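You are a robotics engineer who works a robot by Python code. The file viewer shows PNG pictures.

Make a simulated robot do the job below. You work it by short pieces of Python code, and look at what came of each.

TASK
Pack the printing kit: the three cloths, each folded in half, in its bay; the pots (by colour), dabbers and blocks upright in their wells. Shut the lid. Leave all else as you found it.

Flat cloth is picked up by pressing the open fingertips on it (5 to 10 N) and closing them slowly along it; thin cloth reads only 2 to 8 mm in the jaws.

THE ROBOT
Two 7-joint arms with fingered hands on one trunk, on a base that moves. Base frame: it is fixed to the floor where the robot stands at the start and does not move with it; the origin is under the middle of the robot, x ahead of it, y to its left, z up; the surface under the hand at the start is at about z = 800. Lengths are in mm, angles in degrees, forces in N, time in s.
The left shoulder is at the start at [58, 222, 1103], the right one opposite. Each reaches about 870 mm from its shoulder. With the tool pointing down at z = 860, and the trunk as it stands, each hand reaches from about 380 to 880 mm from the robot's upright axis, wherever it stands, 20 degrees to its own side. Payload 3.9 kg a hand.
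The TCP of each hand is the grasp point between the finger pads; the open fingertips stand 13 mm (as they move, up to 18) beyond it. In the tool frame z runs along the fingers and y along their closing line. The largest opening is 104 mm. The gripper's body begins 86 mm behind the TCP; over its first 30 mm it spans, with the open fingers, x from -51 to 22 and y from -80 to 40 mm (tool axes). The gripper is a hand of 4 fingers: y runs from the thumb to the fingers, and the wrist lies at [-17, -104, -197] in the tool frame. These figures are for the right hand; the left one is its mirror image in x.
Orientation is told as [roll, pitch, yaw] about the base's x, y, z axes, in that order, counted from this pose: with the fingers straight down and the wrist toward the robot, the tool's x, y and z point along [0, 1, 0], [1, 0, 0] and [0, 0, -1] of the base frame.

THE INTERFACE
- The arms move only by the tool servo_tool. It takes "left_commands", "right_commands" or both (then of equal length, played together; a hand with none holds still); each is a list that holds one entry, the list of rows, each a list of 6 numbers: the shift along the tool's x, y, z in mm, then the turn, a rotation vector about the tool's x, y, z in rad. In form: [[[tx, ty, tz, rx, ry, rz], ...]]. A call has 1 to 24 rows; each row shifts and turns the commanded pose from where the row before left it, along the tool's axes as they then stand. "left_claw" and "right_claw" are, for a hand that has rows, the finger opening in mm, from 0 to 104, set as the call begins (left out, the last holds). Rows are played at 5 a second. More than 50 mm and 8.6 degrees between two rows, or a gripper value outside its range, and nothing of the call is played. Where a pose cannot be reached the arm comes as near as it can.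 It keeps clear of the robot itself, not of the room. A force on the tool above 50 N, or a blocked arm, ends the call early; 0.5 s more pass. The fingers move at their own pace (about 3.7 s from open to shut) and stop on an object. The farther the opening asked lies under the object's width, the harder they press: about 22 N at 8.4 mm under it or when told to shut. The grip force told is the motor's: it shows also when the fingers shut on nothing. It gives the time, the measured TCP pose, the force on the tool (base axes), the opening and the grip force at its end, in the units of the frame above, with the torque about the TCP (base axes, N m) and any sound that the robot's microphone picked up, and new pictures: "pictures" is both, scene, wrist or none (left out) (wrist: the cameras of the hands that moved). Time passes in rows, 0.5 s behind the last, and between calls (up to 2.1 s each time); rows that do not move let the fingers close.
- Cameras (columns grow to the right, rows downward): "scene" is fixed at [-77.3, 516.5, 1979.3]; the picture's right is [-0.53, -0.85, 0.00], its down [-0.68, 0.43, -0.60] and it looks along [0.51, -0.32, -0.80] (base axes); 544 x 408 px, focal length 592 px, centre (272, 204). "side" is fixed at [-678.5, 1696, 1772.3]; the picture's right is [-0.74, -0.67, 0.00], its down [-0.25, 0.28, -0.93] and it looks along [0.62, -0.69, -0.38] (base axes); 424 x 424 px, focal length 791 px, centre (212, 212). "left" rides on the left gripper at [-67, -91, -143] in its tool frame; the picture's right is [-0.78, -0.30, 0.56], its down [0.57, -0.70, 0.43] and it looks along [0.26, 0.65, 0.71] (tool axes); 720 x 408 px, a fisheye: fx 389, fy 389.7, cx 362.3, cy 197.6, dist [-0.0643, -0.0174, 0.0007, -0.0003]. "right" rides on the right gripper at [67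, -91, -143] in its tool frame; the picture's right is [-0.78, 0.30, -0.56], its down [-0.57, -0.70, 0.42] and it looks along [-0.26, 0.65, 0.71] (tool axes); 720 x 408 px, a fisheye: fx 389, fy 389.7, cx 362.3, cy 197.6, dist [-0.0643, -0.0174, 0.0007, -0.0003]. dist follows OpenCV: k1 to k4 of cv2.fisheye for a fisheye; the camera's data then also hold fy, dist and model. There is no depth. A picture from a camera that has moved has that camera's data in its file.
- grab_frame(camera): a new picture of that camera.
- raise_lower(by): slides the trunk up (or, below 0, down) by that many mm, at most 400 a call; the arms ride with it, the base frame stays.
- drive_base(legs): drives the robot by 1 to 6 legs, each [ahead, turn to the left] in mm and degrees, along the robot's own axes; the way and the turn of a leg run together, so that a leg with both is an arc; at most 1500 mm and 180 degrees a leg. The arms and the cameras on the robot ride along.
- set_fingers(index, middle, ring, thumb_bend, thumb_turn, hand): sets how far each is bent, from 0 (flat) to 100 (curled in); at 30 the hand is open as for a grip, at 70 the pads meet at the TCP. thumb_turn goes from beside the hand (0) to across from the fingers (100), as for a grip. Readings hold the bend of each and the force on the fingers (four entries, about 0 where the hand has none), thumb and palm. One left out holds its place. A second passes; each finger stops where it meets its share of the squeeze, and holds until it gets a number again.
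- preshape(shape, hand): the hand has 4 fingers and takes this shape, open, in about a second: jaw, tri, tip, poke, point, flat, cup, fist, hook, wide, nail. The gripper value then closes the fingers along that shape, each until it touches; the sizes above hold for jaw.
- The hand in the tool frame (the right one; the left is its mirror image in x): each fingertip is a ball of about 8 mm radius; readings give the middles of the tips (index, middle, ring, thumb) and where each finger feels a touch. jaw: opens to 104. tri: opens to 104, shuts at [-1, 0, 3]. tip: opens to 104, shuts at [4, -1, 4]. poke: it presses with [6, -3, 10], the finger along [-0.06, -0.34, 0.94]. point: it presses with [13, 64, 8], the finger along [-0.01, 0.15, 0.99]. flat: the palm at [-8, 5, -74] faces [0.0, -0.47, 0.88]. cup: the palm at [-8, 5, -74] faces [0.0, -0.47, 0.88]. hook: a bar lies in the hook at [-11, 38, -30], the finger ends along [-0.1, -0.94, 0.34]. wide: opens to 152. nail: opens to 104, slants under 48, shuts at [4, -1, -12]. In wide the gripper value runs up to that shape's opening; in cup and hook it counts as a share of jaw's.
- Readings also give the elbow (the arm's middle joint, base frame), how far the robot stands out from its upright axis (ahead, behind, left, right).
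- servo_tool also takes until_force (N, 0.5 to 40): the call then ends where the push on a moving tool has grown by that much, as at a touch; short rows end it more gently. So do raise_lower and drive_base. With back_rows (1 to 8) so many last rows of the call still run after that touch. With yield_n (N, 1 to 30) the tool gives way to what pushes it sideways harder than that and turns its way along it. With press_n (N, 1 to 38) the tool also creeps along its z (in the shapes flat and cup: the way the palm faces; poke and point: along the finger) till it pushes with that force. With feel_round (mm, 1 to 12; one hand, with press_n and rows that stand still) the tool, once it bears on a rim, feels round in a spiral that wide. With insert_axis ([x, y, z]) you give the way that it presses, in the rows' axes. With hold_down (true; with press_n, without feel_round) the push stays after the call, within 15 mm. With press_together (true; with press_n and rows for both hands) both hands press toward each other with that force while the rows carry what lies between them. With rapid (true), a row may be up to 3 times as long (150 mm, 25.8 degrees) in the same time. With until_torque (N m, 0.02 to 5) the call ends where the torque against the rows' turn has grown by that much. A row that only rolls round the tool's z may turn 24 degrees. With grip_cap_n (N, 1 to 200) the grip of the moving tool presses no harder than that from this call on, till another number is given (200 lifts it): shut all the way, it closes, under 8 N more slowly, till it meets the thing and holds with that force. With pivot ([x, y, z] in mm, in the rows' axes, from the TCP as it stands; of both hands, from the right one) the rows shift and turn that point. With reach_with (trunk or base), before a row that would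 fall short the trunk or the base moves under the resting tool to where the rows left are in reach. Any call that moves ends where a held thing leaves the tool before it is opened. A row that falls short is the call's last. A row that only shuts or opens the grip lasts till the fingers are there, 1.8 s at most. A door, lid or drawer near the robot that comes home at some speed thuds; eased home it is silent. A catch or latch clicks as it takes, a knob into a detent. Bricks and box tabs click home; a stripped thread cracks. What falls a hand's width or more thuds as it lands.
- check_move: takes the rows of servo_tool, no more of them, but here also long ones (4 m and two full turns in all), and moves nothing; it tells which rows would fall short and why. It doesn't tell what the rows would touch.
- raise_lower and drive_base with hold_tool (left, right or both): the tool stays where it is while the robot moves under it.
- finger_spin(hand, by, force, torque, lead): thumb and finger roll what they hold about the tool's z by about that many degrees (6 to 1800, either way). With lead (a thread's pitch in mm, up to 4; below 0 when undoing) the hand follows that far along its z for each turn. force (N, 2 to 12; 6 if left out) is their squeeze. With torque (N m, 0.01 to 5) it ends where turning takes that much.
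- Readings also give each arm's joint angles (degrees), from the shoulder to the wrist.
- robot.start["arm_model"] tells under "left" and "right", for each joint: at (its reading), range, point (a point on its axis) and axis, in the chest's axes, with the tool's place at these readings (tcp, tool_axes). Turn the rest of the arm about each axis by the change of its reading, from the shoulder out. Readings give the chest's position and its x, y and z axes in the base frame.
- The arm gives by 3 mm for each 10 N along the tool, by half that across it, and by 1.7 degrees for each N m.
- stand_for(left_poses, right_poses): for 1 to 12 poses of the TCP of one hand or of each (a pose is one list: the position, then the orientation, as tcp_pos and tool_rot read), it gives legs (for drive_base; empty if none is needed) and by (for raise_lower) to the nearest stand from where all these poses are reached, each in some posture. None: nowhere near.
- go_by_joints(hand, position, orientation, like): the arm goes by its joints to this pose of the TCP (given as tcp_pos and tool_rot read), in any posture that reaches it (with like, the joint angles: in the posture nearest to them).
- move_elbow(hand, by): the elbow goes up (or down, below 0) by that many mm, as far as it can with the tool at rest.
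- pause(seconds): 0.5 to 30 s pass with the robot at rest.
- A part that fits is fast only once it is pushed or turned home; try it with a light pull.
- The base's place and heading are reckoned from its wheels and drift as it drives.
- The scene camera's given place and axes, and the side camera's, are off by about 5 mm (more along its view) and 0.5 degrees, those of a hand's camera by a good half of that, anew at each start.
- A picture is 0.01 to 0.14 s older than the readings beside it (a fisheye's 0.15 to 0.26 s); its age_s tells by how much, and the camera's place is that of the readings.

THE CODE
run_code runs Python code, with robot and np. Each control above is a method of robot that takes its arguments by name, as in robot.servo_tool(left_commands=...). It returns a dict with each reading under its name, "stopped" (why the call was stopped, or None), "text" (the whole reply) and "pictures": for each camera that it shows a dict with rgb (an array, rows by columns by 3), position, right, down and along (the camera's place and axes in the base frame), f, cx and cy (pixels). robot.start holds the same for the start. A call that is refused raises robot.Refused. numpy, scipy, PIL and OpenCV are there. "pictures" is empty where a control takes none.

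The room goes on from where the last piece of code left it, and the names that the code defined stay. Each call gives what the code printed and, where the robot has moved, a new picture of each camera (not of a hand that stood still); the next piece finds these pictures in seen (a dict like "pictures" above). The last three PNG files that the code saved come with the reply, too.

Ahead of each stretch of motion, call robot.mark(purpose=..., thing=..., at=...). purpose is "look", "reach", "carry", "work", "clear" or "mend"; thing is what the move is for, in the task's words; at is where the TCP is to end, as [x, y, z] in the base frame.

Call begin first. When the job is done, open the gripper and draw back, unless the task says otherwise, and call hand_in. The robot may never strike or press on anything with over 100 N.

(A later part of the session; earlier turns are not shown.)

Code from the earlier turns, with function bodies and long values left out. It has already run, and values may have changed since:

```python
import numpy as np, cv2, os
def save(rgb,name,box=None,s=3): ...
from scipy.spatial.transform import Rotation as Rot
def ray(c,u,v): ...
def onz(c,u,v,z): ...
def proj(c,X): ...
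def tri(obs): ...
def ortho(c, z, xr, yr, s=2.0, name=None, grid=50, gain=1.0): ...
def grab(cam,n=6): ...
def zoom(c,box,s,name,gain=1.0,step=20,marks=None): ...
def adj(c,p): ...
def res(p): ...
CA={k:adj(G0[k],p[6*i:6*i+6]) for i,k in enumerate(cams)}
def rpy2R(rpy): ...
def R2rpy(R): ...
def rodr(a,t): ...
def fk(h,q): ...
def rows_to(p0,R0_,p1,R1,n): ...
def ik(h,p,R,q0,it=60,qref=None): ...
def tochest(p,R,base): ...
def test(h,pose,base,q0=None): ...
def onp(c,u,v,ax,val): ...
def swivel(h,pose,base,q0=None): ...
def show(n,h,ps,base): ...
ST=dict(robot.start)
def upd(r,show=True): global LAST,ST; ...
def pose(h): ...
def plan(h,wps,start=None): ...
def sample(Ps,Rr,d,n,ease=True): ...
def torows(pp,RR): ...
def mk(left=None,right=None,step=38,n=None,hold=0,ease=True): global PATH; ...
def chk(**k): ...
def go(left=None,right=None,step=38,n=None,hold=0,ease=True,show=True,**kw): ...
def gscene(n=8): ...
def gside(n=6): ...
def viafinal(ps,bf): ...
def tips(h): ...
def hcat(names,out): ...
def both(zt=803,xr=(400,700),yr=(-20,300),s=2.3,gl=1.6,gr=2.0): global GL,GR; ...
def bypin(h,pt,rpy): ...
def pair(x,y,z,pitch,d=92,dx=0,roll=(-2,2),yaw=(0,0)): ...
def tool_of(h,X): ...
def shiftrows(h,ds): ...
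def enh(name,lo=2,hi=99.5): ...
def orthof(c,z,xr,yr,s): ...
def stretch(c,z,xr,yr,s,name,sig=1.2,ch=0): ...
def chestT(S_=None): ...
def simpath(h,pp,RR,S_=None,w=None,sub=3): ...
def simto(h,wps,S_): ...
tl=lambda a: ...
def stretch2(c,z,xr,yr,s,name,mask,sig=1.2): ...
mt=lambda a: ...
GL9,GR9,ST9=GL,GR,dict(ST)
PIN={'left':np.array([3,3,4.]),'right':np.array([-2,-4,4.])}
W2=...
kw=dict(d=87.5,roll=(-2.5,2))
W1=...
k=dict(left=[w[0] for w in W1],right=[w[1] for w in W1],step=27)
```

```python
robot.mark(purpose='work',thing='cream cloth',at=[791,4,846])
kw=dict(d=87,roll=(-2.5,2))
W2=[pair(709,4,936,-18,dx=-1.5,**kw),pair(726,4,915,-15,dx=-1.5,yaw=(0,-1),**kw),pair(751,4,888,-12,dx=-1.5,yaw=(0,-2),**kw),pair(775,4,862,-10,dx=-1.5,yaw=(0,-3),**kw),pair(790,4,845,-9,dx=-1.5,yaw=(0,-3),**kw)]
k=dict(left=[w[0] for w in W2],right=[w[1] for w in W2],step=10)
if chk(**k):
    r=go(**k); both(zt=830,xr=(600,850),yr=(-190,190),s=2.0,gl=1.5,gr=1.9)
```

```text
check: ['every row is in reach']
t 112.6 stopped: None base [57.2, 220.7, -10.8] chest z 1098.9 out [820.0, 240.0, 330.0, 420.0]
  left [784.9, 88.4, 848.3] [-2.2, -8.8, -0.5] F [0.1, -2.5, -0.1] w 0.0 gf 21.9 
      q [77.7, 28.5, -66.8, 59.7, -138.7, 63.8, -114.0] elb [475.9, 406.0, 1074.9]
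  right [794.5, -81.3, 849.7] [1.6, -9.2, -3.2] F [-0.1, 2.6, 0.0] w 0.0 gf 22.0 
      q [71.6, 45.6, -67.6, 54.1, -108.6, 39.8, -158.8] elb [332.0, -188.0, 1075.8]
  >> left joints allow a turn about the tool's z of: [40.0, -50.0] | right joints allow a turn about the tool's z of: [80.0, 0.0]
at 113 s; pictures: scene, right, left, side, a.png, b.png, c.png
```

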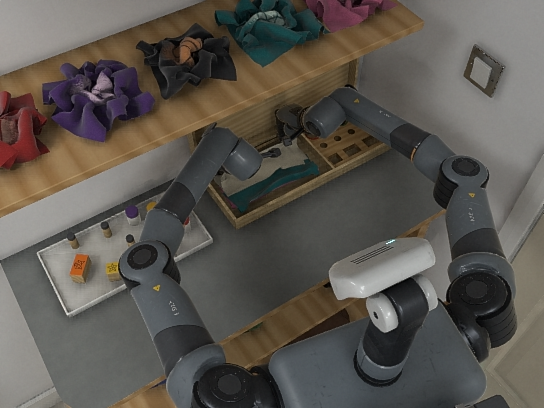

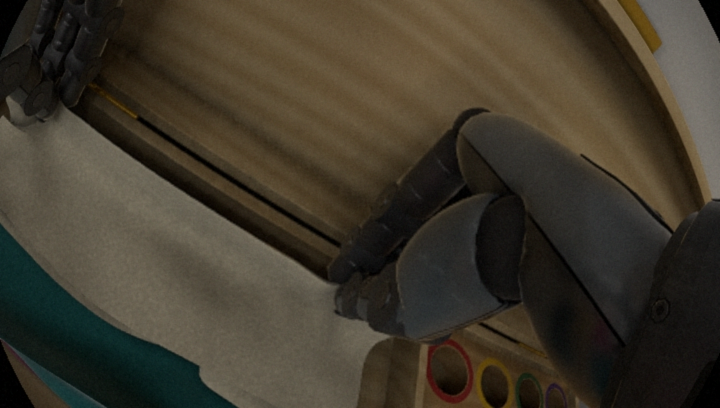

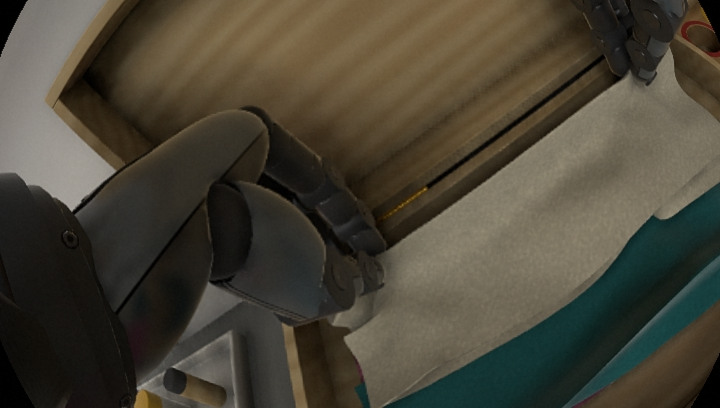

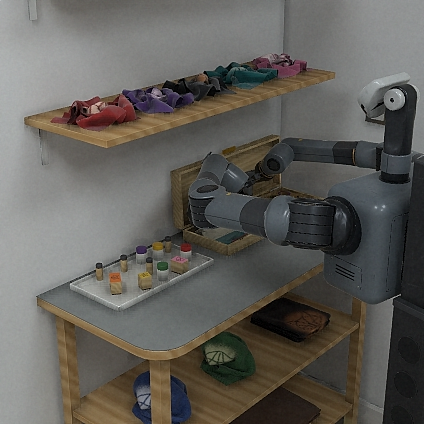

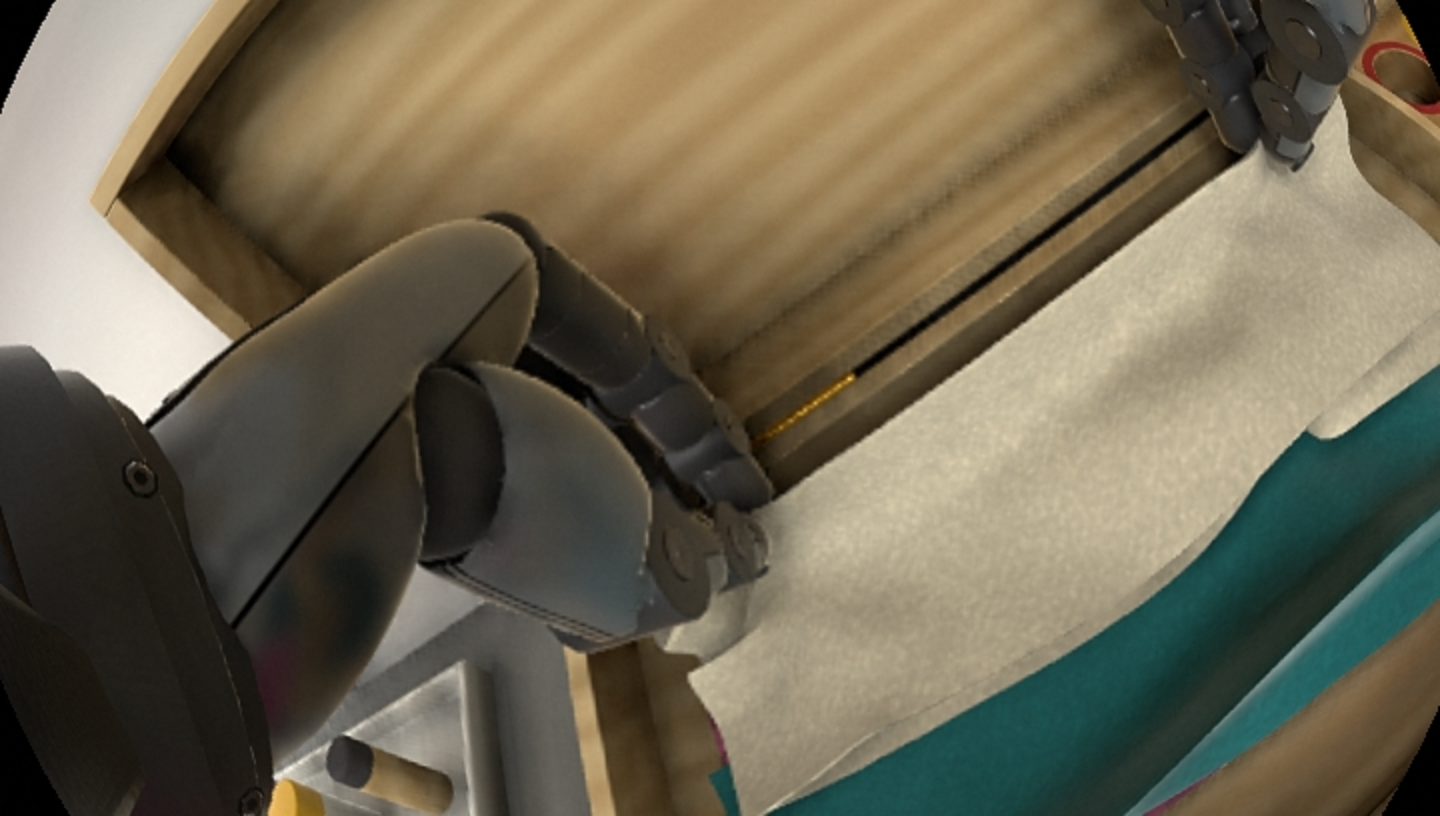

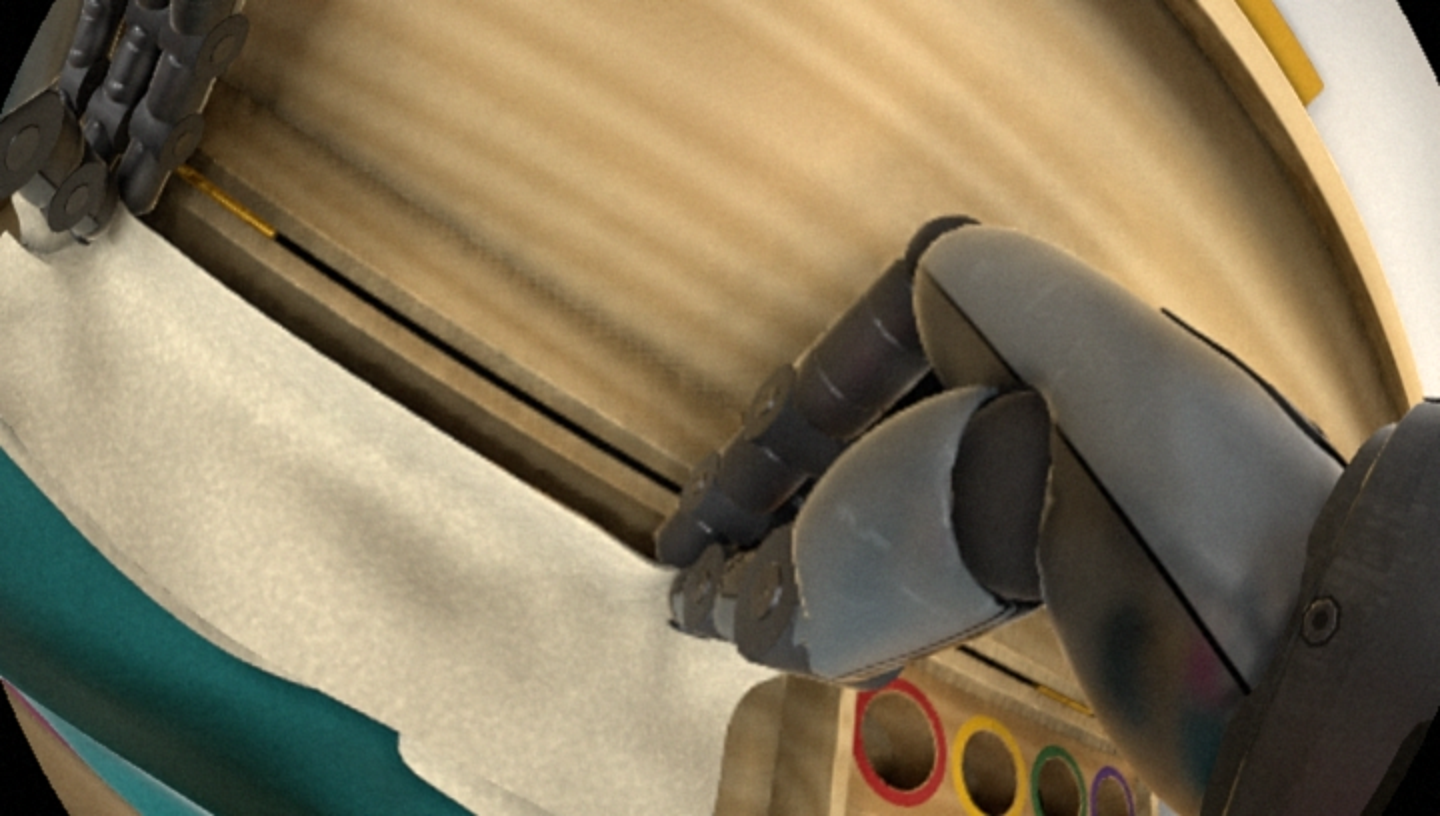

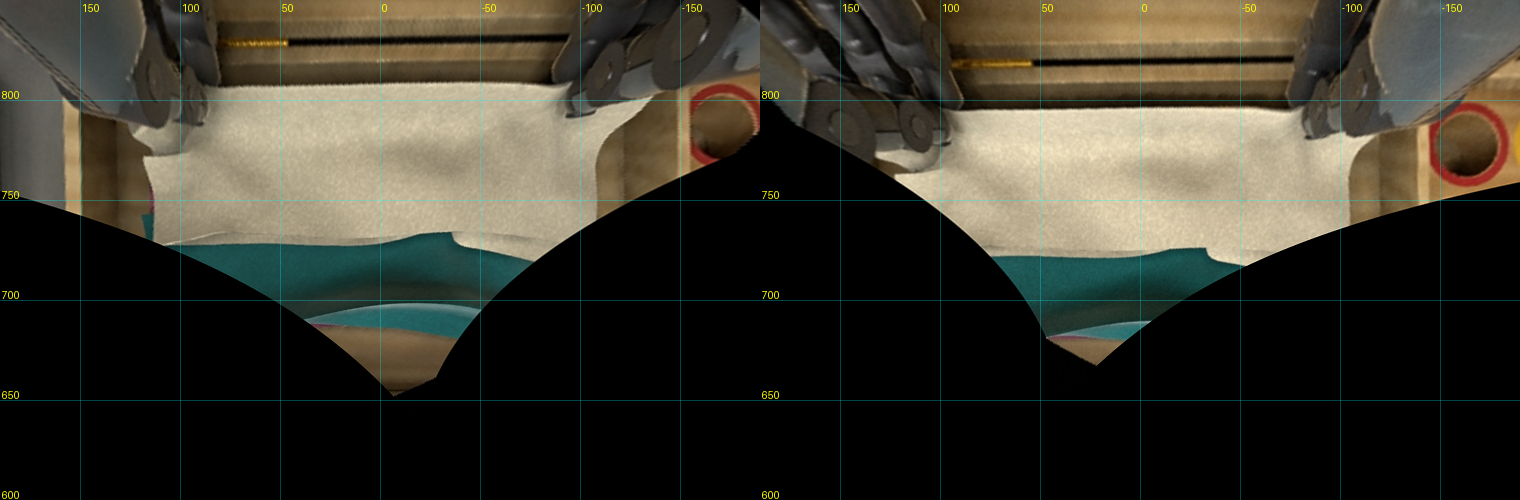

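```python
robot.mark(purpose='clear',thing='cream cloth',at=[760,4,900])
dl=[[0,0,1],[0,0,2],[0,0,3],[0,0,4],[-1,0,7],[-4,0,11],[-8,0,12],[-10,0,9],[-7,0,4]]
dr=[[-2,0,2],[-2,0,3],[-1,0,3],[0,0,4],[-1,0,6],[-4,0,10],[-8,0,11],[-10,0,9],[-7,0,4]]
r=upd(robot.servo_tool(left_commands=[shiftrows('left',dl)],right_commands=[shiftrows('right',dr)],left_claw=20,right_claw=20))
both(zt=828,xr=(600,850),yr=(-190,190),s=2.0,gl=1.5,gr=1.9)
```

```text
t 114.8 stopped: None base [57.2, 220.7, -10.8] chest z 1100.1 out [800.0, 240.0, 360.0, 450.0]
  left [754.9, 89.6, 902.2] [-2.1, -9.0, -0.4] F [-0.1, 0.5, -0.1] w 21.8 gf 0.1 
      q [79.6, 33.6, -64.1, 70.9, -137.4, 72.2, -112.2] elb [478.2, 427.1, 1096.0]
  right [759.6, -82.0, 902.2] [1.7, -9.1, -3.3] F [-0.1, 0.1, -0.2] w 21.0 gf 0.1 
      q [73.6, 55.4, -67.0, 68.4, -109.2, 45.6, -152.4] elb [305.9, -220.9, 1106.1]
  >> left joints allow a turn about the tool's z of: [40.0, -70.0] | right joints allow a turn about the tool's z of: [100.0, -10.0]
at 115 s; pictures: scene, right, left, side, a.png, b.png, c.png
```

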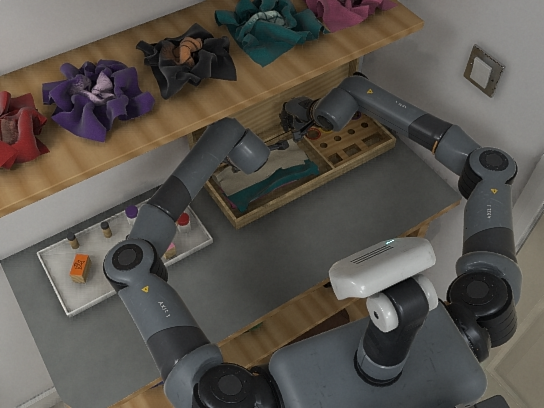

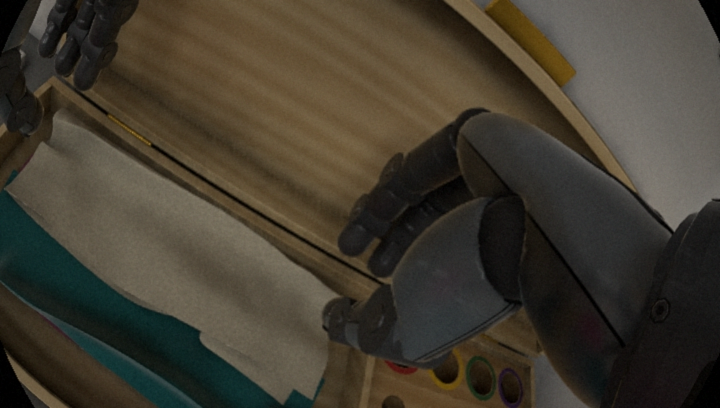

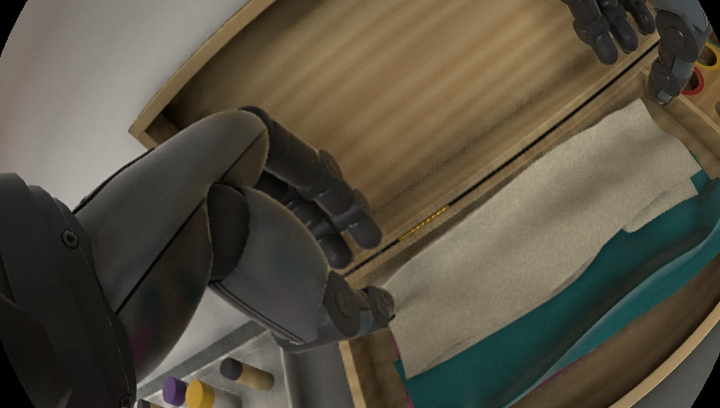

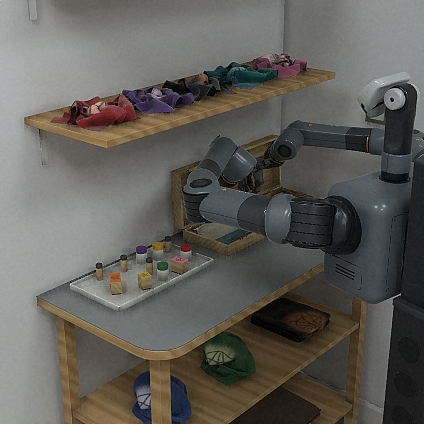

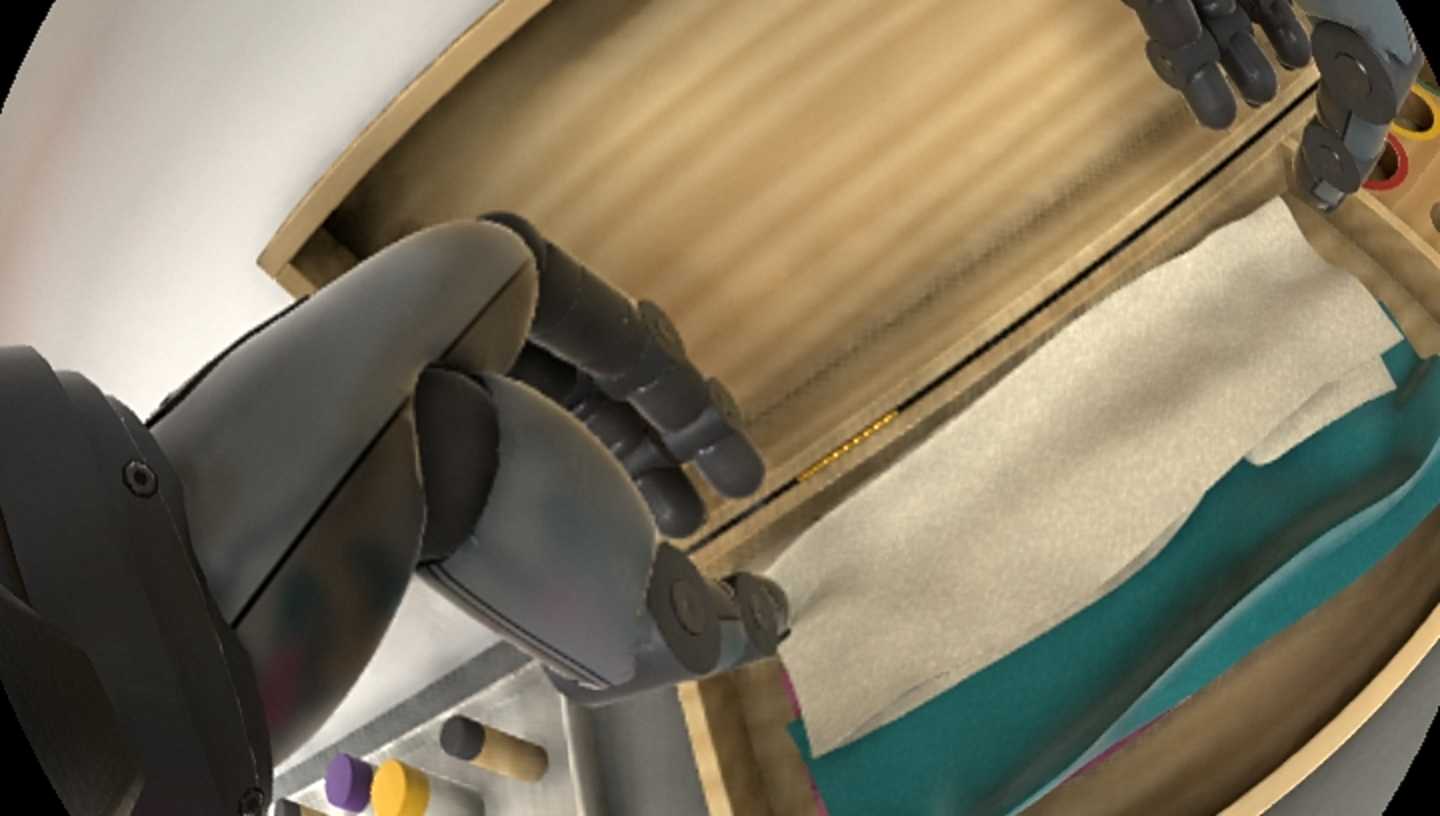

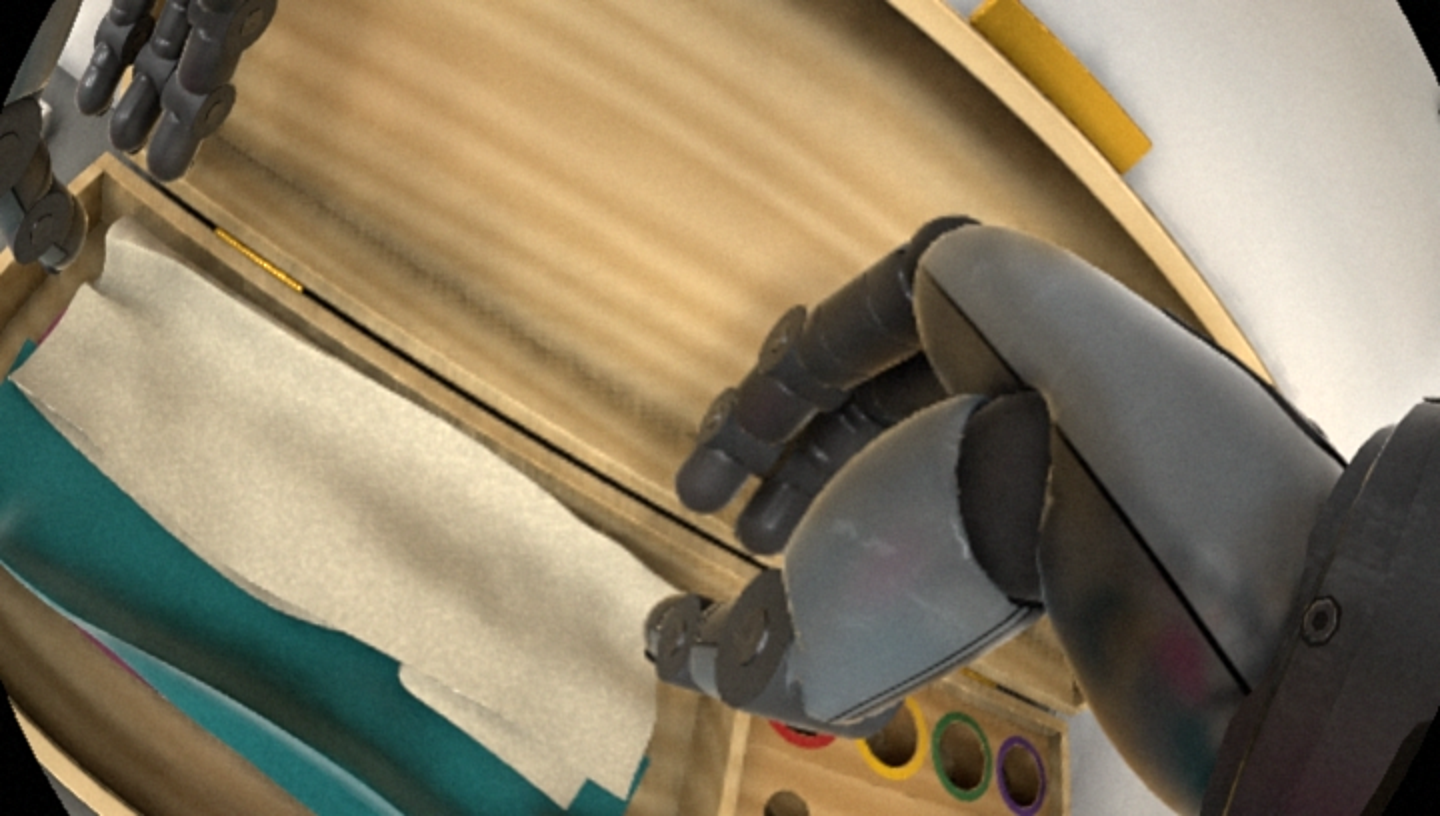

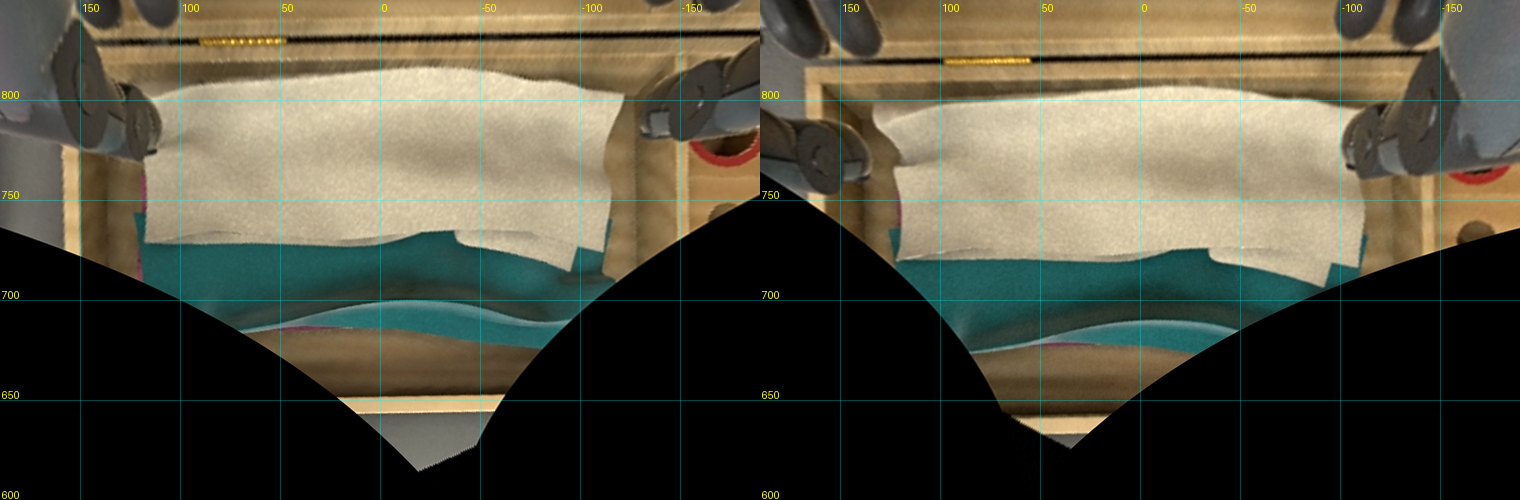

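```python
GL10,GR10,ST10=GL,GR,dict(ST)
zoom(CA['scene'],(30,180,220,320),8,'a.png',1.25,10)
zoom(CA['side'],(65,228,220,315),10,'b.png',1.25,10)
zoom(GR9,(215,0,510,150),5.3,'c.png',1.5,10)
```

```text
at 115 s; pictures: a.png, b.png, c.png
```

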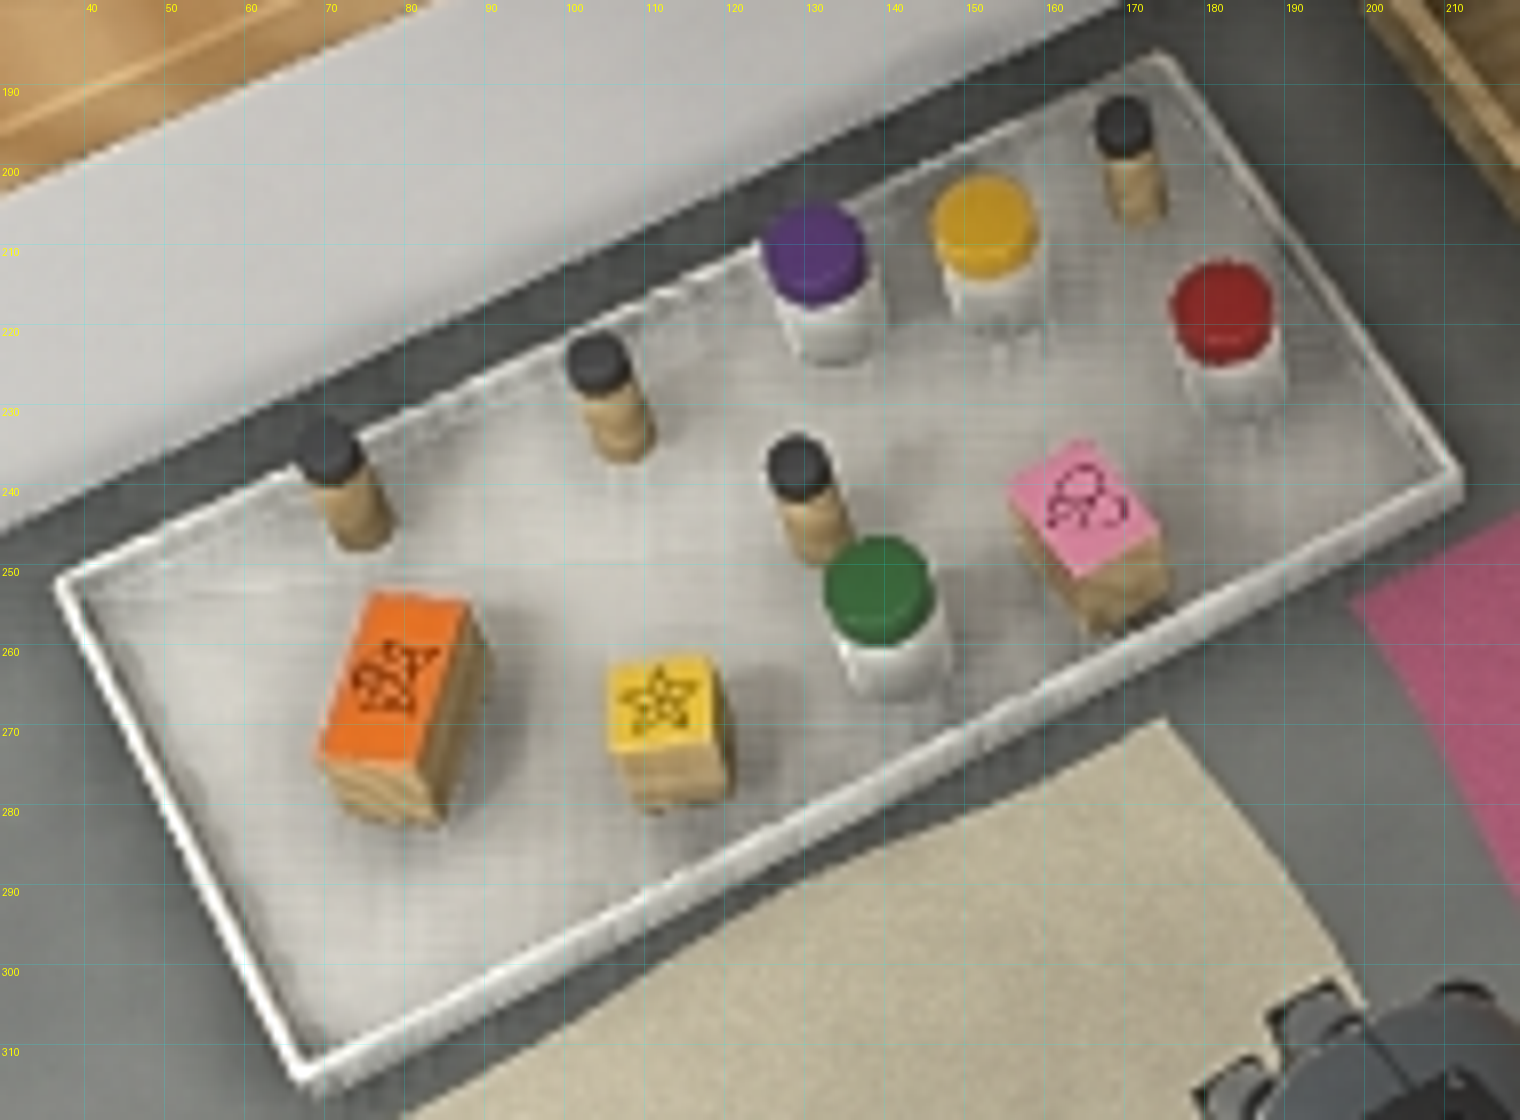

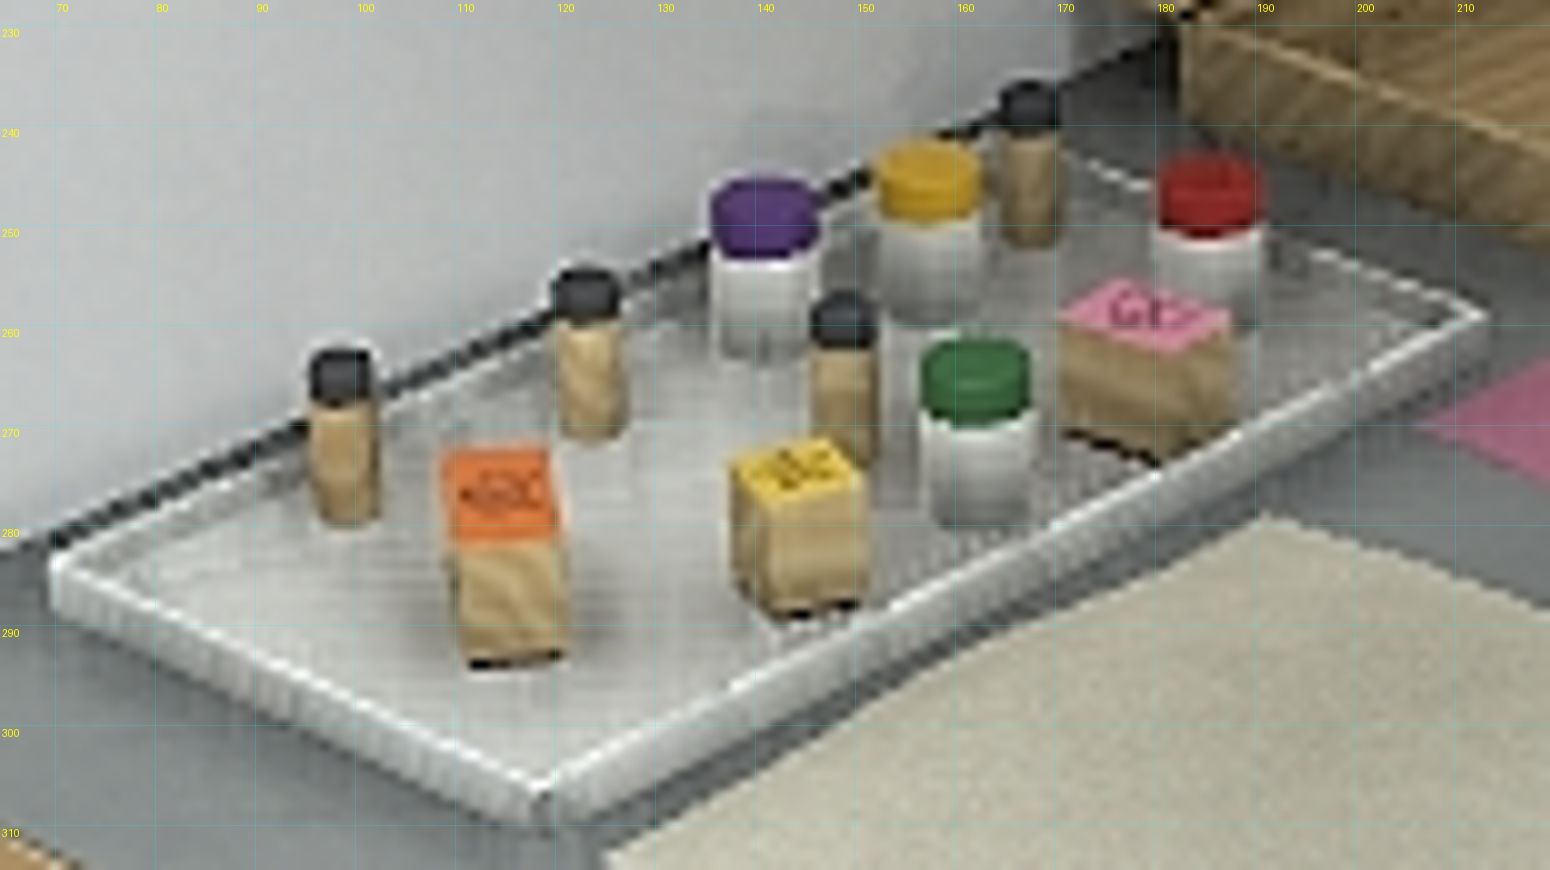

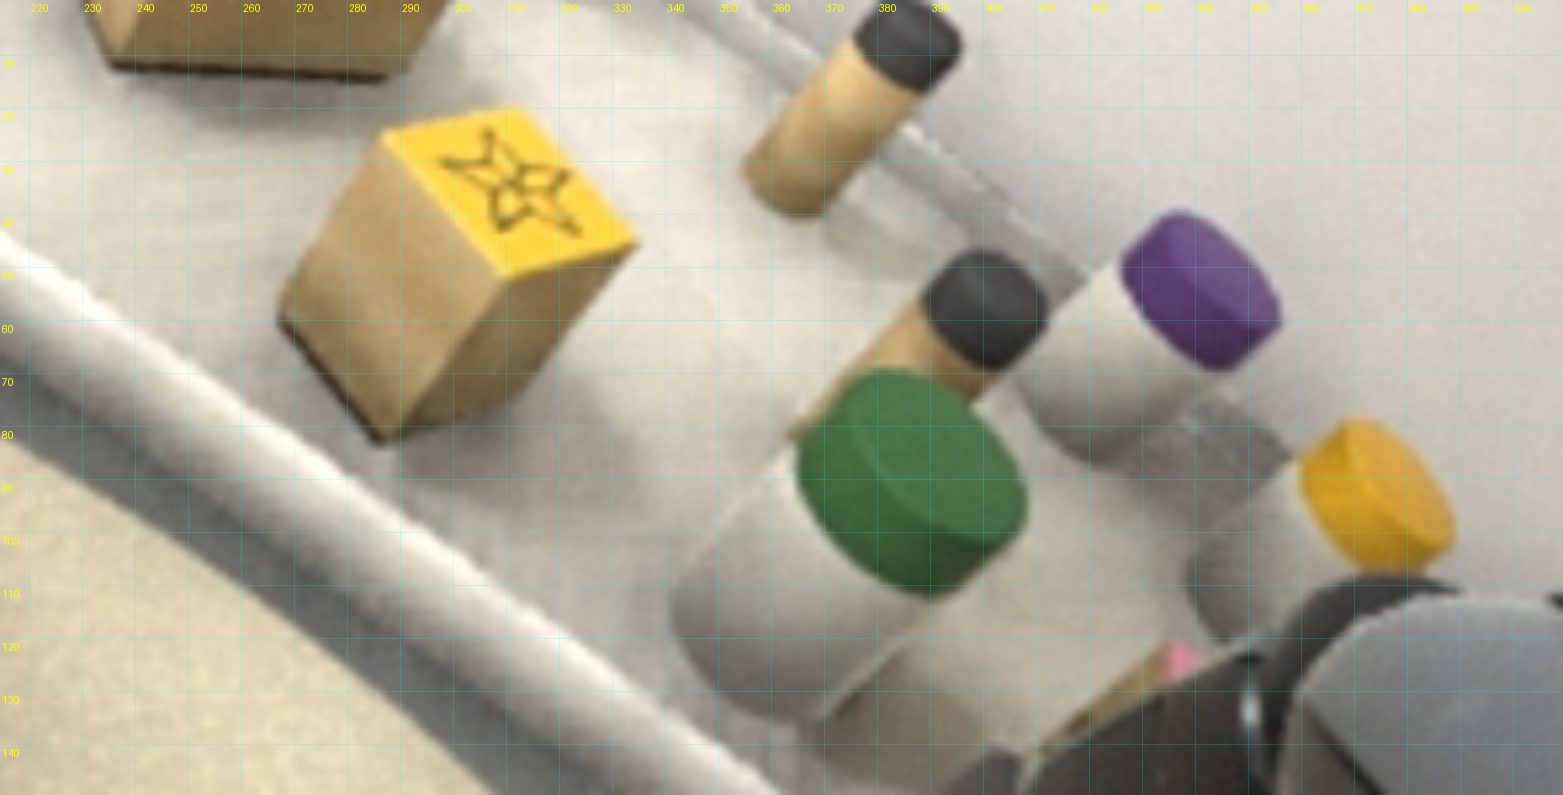

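```python
sc=lambda x,y:(CA['scene'],30+x/8,180+y/8)
sd=lambda x,y:(CA['side'],65+x/10,228+y/10)
T={'red':(sc(1222,301),sd(1211,177)),'yellow':(sc(984,215),sd(930,162)),'purple':(sc(813,241),sd(765,198)),'green':(sc(879,579),sd(976,361)),
'd1':(sc(1123,117),sd(1030,93)),'d2':(sc(798,457),sd(843,301)),'d3':(sc(597,353),sd(586,280)),'d4':(sc(328,440),sd(340,360)),
'o1':(sc(375,590),sd(440,452)),'o2':(sc(470,600),sd(545,445)),'o3':(sc(415,763),sd(565,537)),'o4':(sc(317,750),sd(452,543)),
'y1':(sc(608,662),sd(728,460)),'y2':(sc(708,655),sd(823,438)),'y3':(sc(715,745),sd(868,478)),'y4':(sc(610,753),sd(768,502)),
'p1':(sc(1006,476),sd(1060,312)),'p2':(sc(1086,437),sd(1122,277)),'p3':(sc(1163,535),sd(1232,315)),'p4':(sc(1078,578),sd(1170,352))}
TT={}
for n,o in T.items():
    X,e=tri(o); TT[n]=X; print(n,X,np.round(e,1), onz(*o[0],852 if len(n)>2 or n[0]=='d' else 845))
for b in 'oyp':
    q=np.array([onz(*T[b+str(i)][0],845) for i in(1,2,3,4)]); c=q.mean(0)
    a=((q[0]-q[3])+(q[1]-q[2]))/2; w=((q[0]-q[1])+(q[3]-q[2]))/2
    print(b,c,'long',np.linalg.norm(a).round(1),np.degrees(np.arctan2(a[1],a[0])).round(1),'short',np.linalg.norm(w).round(1),(np.degrees(np.arctan2(w[1],w[0]))-90).round(1))
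```

```text
red [706.9 256.4 853.8] [0. 0.] [708.1 256.  852. ]
yellow [771.8 301.7 853.9] [0. 0.] [773.2 301.3 852. ]
purple [789.7 348.2 853.4] [0.2 0.2] [791. 348. 852.]
green [673.4 381.1 853. ] [0.5 0.5] [673.5 380.8 852. ]
d1 [782.6 251.  854.7] [0.3 0.3] [784.4 250.2 852. ]
d2 [720.7 383.8 856.3] [0.6 0.6] [723.1 383.1 852. ]
d3 [785.7 417.7 854. ] [0.2 0.2] [787.  417.4 852. ]
d4 [797.8 494.1 853.9] [0.1 0.1] [799.2 494.  852. ]
o1 [750.  501.3 845.3] [0.6 0.6] [749.5 501.  845. ]
o2 [733. 480. 845.] [0.6 0.6] [732.4 479.7 845. ]
o3 [690.6 512.1 845.5] [0.1 0.1] [690.9 512.1 845. ]
o4 [709.1 533.4 845.4] [0.3 0.3] [709.  533.3 845. ]
y1 [692.  454.7 845.7] [0.6 0.6] [693.1 454.9 845. ]
y2 [679.9 430.9 846.6] [0.5 0.5] [680.5 430.6 845. ]
y3 [651.9 441.1 848. ] [1. 1.] [652.8 440.5 845. ]
y4 [664.4 465.9 846.8] [0.1 0.1] [665.7 465.8 845. ]
p1 [689.4 334.6 846.1] [0.6 0.6] [690.8 334.7 845. ]
p2 [689.2 309.9 847.5] [0.1 0.1] [690.8 309.4 845. ]
p3 [649.4 306.7 847. ] [1.5 1.5] [649.2 305.7 845. ]
p4 [648.7 332.8 846.1] [0.5 0.5] [648.9 332.4 845. ]
o [720.5 506.5 845. ] long 52.2 -38.3 short 27.6 -39.7
y [673.  447.9 845. ] long 29.4 -20.7 short 27.9 -27.1
p [669.9 320.6 845. ] long 41.8 4.1 short 26.0 0.3
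at 115 s; pictures: none, as the robot has not moved
```

```python
poses=[('red',[707,256,845,0,0,-30]),('yel',[772,302,845,0,0,-30]),('pur',[789,349,845,0,0,-30]),('pur0',[789,349,845,0,0,0]),('d1',[790,243,845,0,0,-30]),('d4 30',[797,497,845,0,0,30]),('d4 0',[797,497,845,0,0,0]),('d4 r',[797,497,845,0,-10,10]),
('or',[720,506,840,0,0,-30]),('Wpur',[792,-305,845,0,0,-45]),('Wred',[789,-168,845,0,0,-45]),('Wd4',[742,-305,845,0,0,-45]),('Wor',[688,-293,840,0,0,-90]),('Wy',[686,-168,840,0,0,-90])]
for base in ([110,260,15,1060],[110,300,10,1060],[120,290,20,1060]):
    print('BASE',base)
    for n,ps in poses: show(n,'right',ps,base)
```

```text
BASE [110, 260, 15, 1060]
  red        n=23 low [504. -26. 962.] high [ 506.   15. 1213.] best m=34 [ 102.   58. -100.   99. -109.   81.  -72.] [ 516.   -9. 1174.]
  yel        n=23 low [517.  44. 954.] high [ 524.   69. 1189.] best m=35 [  98.   47.  -96.   78. -109.   80.  -81.] [ 535.   44. 1147.]
  pur        n=23 low [527.  88. 979.] high [ 527.  114. 1170.] best m=36 [ 107.   34. -111.   64.  -94.   72.  -83.] [ 527.  114. 1170.]
  pur0       n=23 low [506.  57. 931.] high [ 526.   63. 1182.] best m=52 [  95.   47.  -93.   76. -109.   63. -108.] [ 536.   38. 1137.]
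  d1         n=23 low [506.   5. 945.] high [ 518.   28. 1194.] best m=39 [  98.   55.  -99.   81. -109.   76.  -85.] [ 525.    3. 1155.]
  d4 30      n=23 low [504. 168. 963.] high [ 531.  152. 1119.] best m=22 [  96.   25.  -96.   46.  -86.   46. -150.] [ 533.  149. 1111.]
  d4 0       n=23 low [ 511.  187. 1007.] high [ 512.  200. 1121.] best m=38 [  89.   15.  -69.   40. -126.   71. -118.] [ 523.  183. 1072.]
  d4 r       n=22 low [518. 146. 981.] high [ 520.  172. 1145.] best m=47 [  97.   24.  -92.   55. -117.   56. -109.] [ 530.  156. 1115.]
  or         n=23 low [ 496.  221. 1019.] high [ 487.  242. 1126.] best m=29 [ 106.    6. -106.   39.  -91.   81.  -81.] [ 487.  242. 1126.]
  Wpur       n=23 low [ 388. -155.  940.] high [ 395. -167. 1162.] best m=34 [  67.  100.  -91.   59.  -88.   46. -138.] [ 381. -183. 1132.]
  Wred       n=23 low [ 386. -134.  905.] high [ 393. -163. 1175.] best m=48 [  50.   99.  -60.   81. -110.   62. -114.] [ 380. -186. 1122.]
  Wd4        n=23 low [ 344. -165.  915.] high [ 337. -194. 1154.] best m=38 [ -13.  107.  -10.   69.  -91.   47. -134.] [ 330. -201. 1136.]
  Wor        n=24 low [ 336. -188.  953.] high [ 352. -187. 1160.] best m=38 [  64.  108.  -84.   79. -106.   77.  -83.] [ 348. -193. 1149.]
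  Wy         n=24 low [457. 182. 897.] high [ 379. -145. 1198.] best m=29 [  97.  103. -112.   93. -108.   86.  -66.] [ 372. -179. 1161.]
BASE [110, 300, 10, 1060]
  red        n=22 low [472.  -7. 940.] high [ 484.   24. 1213.] best m=35 [  99.   58.  -97.   99. -111.   80.  -76.] [ 493.   -4. 1166.]
  yel        n=23 low [497.  55. 954.] high [ 506.   80. 1189.] best m=37 [  98.   46.  -95.   78. -110.   78.  -84.] [ 516.   54. 1146.]
  pur        n=23 low [510.  98. 977.] high [ 513.  124. 1171.] best m=36 [ 107.   33. -111.   65.  -95.   70.  -85.] [ 513.  124. 1171.]
  pur0       n=23 low [487.  71. 929.] high [ 508.   74. 1181.] best m=54 [  95.   46.  -92.   76. -109.   61. -112.] [ 517.   48. 1134.]
  d1         n=23 low [484.  22. 943.] high [ 499.   41. 1192.] best m=42 [  98.   53.  -99.   80. -108.   73.  -88.] [ 504.   17. 1155.]
  d4 30      n=23 low [492. 179. 961.] high [ 519.  160. 1119.] best m=19 [  96.   24.  -96.   47.  -85.   45. -153.] [ 521.  157. 1111.]
  d4 0       n=23 low [500. 196. 999.] high [ 505.  206. 1125.] best m=39 [  96.   16.  -88.   42. -107.   64. -117.] [ 511.  196. 1102.]
  d4 r       n=22 low [504. 154. 975.] high [ 509.  180. 1148.] best m=46 [  97.   23.  -92.   58. -117.   55. -111.] [ 519.  162. 1117.]
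  or         n=22 low [ 491.  224. 1009.] high [ 484.  246. 1136.] best m=30 [ 107.    7. -105.   45.  -92.   80.  -81.] [ 484.  246. 1136.]
  Wpur       n=23 low [ 394. -119.  958.] high [ 400. -129. 1147.] best m=24 [  68.   90.  -89.   47.  -84.   46. -148.] [ 385. -147. 1111.]
  Wred       n=23 low [ 380. -106.  918.] high [ 390. -125. 1178.] best m=53 [  72.   94.  -84.   73. -106.   57. -119.] [ 375. -149. 1129.]
  Wd4        n=23 low [ 353. -127.  923.] high [ 347. -155. 1159.] best m=30 [  68.  102.  -91.   63.  -87.   44. -142.] [ 336. -166. 1135.]
  Wor        n=24 low [ 336. -154.  958.] high [ 357. -148. 1166.] best m=42 [  82.  100. -102.   70. -105.   73.  -88.] [ 348. -159. 1146.]
  Wy         n=24 low [458. 188. 908.] high [ 376.  -91. 1211.] best m=32 [  97.   97. -113.   87. -106.   83.  -71.] [ 362. -147. 1163.]
BASE [120, 290, 20, 1060]
  red        n=22 low [510. -28. 966.] high [ 501.   54. 1261.] best m=33 [  99.   73. -100.  109. -112.   82.  -71.] [ 523.  -11. 1173.]
  yel        n=23 low [526.  45. 935.] high [ 539.   69. 1203.] best m=39 [ 103.   59. -107.   89. -105.   76.  -76.] [ 545.   53. 1179.]
  pur        n=23 low [542.  87. 952.] high [ 548.  113. 1191.] best m=34 [  97.   51.  -97.   79. -109.   81.  -79.] [ 560.   89. 1149.]
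  pur0       n=23 low [511.  68. 902.] high [ 540.   65. 1199.] best m=51 [  95.   62.  -96.   88. -111.   62. -105.] [ 550.   37. 1150.]
  d1         n=23 low [508.  12. 923.] high [ 521.   52. 1231.] best m=41 [ 100.   69. -104.   92. -109.   74.  -82.] [ 532.    6. 1171.]
  d4 30      n=23 low [521. 170. 922.] high [ 559.  146. 1153.] best m=32 [ 100.   41. -105.   64.  -87.   42. -140.] [ 561.  144. 1148.]
  d4 0       n=23 low [542. 178. 967.] high [ 549.  192. 1159.] best m=50 [  97.   33.  -95.   60. -106.   65. -106.] [ 559.  177. 1130.]
  d4 r       n=23 low [543. 140. 954.] high [ 548.  175. 1176.] best m=46 [  99.   39.  -98.   72. -118.   57. -101.] [ 561.  154. 1143.]
  or         n=23 low [537. 212. 983.] high [ 531.  238. 1162.] best m=34 [ 108.   22. -108.   61.  -92.   81.  -72.] [ 531.  238. 1162.]
  Wpur       n=23 low [ 399. -122.  939.] high [ 399. -138. 1151.] best m=26 [  -5.  102.  -16.   54.  -88.   48. -146.] [ 382. -156. 1108.]
  Wred       n=23 low [ 382. -118.  915.] high [ 388. -130. 1174.] best m=42 [ -12.   88.   15.   80. -122.   71. -124.] [ 366. -167. 1054.]
  Wd4        n=24 low [ 357. -128.  913.] high [ 409.  -96. 1233.] best m=29 [  63.  118.  -98.   70.  -79.   38. -143.] [ 349. -153. 1164.]
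  Wor        n=24 low [ 339. -152.  947.] high [ 389. -107. 1213.] best m=30 [  58.  117.  -87.   78. -101.   69.  -87.] [ 357. -150. 1166.]
  Wy         n=24 low [501. 224. 920.] high [ 389.  -92. 1232.] best m=32 [  63.  115.  -83.   96. -106.   83.  -70.] [ 363. -148. 1165.]
at 115 s; pictures: none, as the robot has not moved
```

```python
def fakeST(base,q,h='right'):
    S_=dict(ST); Rb=Rot.from_euler('z',base[2],degrees=True).as_matrix()
    S_['chest axes']=Rb.T.tolist(); S_['chest position']=[base[0],base[1],base[3]]; S_[h+'_joint angles']=list(q)
    p_,R,_,_=fk(h,q); S_[h+'_tcp_pos']=list(Rb@p_+S_['chest position']); S_[h+'_tool_rot']=list(R2rpy(Rb@R)); return S_
bf=[110,265,14]
Rpre=viafinal([665,250,915,0,0,-15],bf); print('Rpre',np.round(Rpre))
Lpark=[[640,230,925,-1,-5,3],[480,430,950,0,0,10],[370,540,960,0,0,20]]
o=simto('left',Lpark,ST); print('left',o[-1][0].round(0),o[-1][3][3].round(0),o[-1][4].round(0),max(x[1] for x in o))
o=simto('right',[Rpre],ST); q=o[-1][0]; print('right',q.round(0),o[-1][3][3].round(0),o[-1][4].round(0),max(x[1] for x in o), min(x[3][3][1] for x in o))
for zc in (1099,):
  qq=q
  for n,ps in [('red',[707,256,845,0,0,-30]),('up',[707,256,900,0,0,-30]),('mid',[720,50,910,0,0,-38]),('Wred',[789,-168,890,0,0,-45]),('Wred',[789,-168,845,0,0,-45]),('mid',[720,50,910,0,0,-38]),('pur',[789,349,845,0,0,-35]),('mid',[720,50,910,0,0,-38]),('Wpur',[792,-305,845,0,0,-45]),('mid',[720,50,910,0,0,-38]),('d4',[797,497,845,0,-5,-10]),('mid',[720,50,910,0,0,-38]),('Wd4',[742,-305,845,0,0,-45]),('mid',[700,50,910,0,0,-38]),('or',[720,506,840,0,0,-38]),('mid',[700,50,910,0,0,-70]),('Wor',[688,-293,840,0,0,-90]),('mid',[700,50,910,0,0,-50]),('pk',[670,320,840,0,0,2]),('Wy',[686,-168,840,0,0,-90])]:
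    S_=fakeST(bf+[zc],qq); o=simto('right',[ps],S_); qq=o[-1][0]
    print('%-5s'%n,qq.round(0),'e%.0f'%max(x[1] for x in o),'elb',o[-1][3][3].round(0),'wend',o[-1][4].round(0))
```

```text
Rpre [555. -26. 915.   0.   0. -40.]
left [  98.  138.  -91.  142.  -95.   79. -129.] [ 117.  691. 1183.] [ 418.  528. 1199.] 86.03385513898593
right [  79.   68.  -69.  113. -120.   90.  -89.] [ 267. -250. 1149.] [ 502.   -2. 1149.] 0.14873928381468957 -250.65460762333365
red   [  75.   56.  -73.   99. -127.   93.  -77.] e0 elb [ 521.  -31. 1111.] wend [ 656.  281. 1078.]
up    [  80.   59.  -70.  100. -123.   96.  -81.] e0 elb [ 518.  -35. 1134.] wend [ 655.  278. 1133.]
mid   [  71.   92.  -69.  109. -117.   83.  -91.] e0 elb [ 413. -159. 1169.] wend [ 666.   70. 1144.]
Wred  [  62.   99.  -73.   80. -108.   61. -114.] e0 elb [ 379. -180. 1170.] wend [ 717. -156. 1120.]
Wred  [  59.   96.  -75.   79. -111.   57. -111.] e0 elb [ 389. -177. 1157.] wend [ 720. -154. 1076.]
mid   [  71.   92.  -69.  109. -117.   83.  -91.] e0 elb [ 413. -159. 1169.] wend [ 666.   70. 1144.]
pur   [  82.   32.  -73.   62. -129.   90.  -85.] e0 elb [ 540.   93. 1097.] wend [ 737.  372. 1078.]
mid   [  71.   92.  -69.  109. -117.   83.  -91.] e0 elb [ 413. -159. 1169.] wend [ 666.   70. 1144.]
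Wpur  [  54.   96.  -78.   56.  -91.   44. -138.] e0 elb [ 386. -181. 1145.] wend [ 697. -299. 1067.]
mid   [  71.   92.  -69.  109. -117.   83.  -91.] e0 elb [ 413. -159. 1169.] wend [ 666.   70. 1144.]
d4    [  87.    9.  -71.   37. -135.   73. -105.] e0 elb [ 509.  206. 1092.] wend [ 715.  478. 1071.]
mid   [  71.   92.  -69.  109. -117.   83.  -91.] e0 elb [ 413. -159. 1169.] wend [ 666.   70. 1144.]
Wd4   [  53.  106.  -82.   70.  -92.   40. -132.] e0 elb [ 345. -194. 1175.] wend [ 653. -298. 1069.]
mid   [  70.   94.  -68.  113. -116.   84.  -89.] e0 elb [ 402. -166. 1173.] wend [ 647.   72. 1144.]
or    [  90.   -1.  -70.   30. -132.   93.  -81.] e0 elb [ 481.  251. 1093.] wend [ 671.  535. 1073.]
mid   [  70.   82.  -65.  103. -116.  106.  -64.] e0 elb [ 450. -134. 1148.] wend [ 689.  110. 1140.]
Wor   [  52.  104.  -74.   76. -108.   74.  -81.] e0 elb [ 355. -191. 1169.] wend [ 681. -237. 1073.]
mid   [  68.   89.  -64.  110. -117.   94.  -79.] e0 elb [ 422. -156. 1159.] wend [ 660.   90. 1143.]
pk    [  72.   56.  -70.  106. -131.   79.  -99.] e0 elb [ 518.  -35. 1096.] wend [ 615.  292. 1073.]
Wy    [  55.   99.  -70.   92. -112.   87.  -66.] e0 elb [ 374. -184. 1162.] wend [ 695. -108. 1070.]
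at 115 s; pictures: none, as the robot has not moved
```

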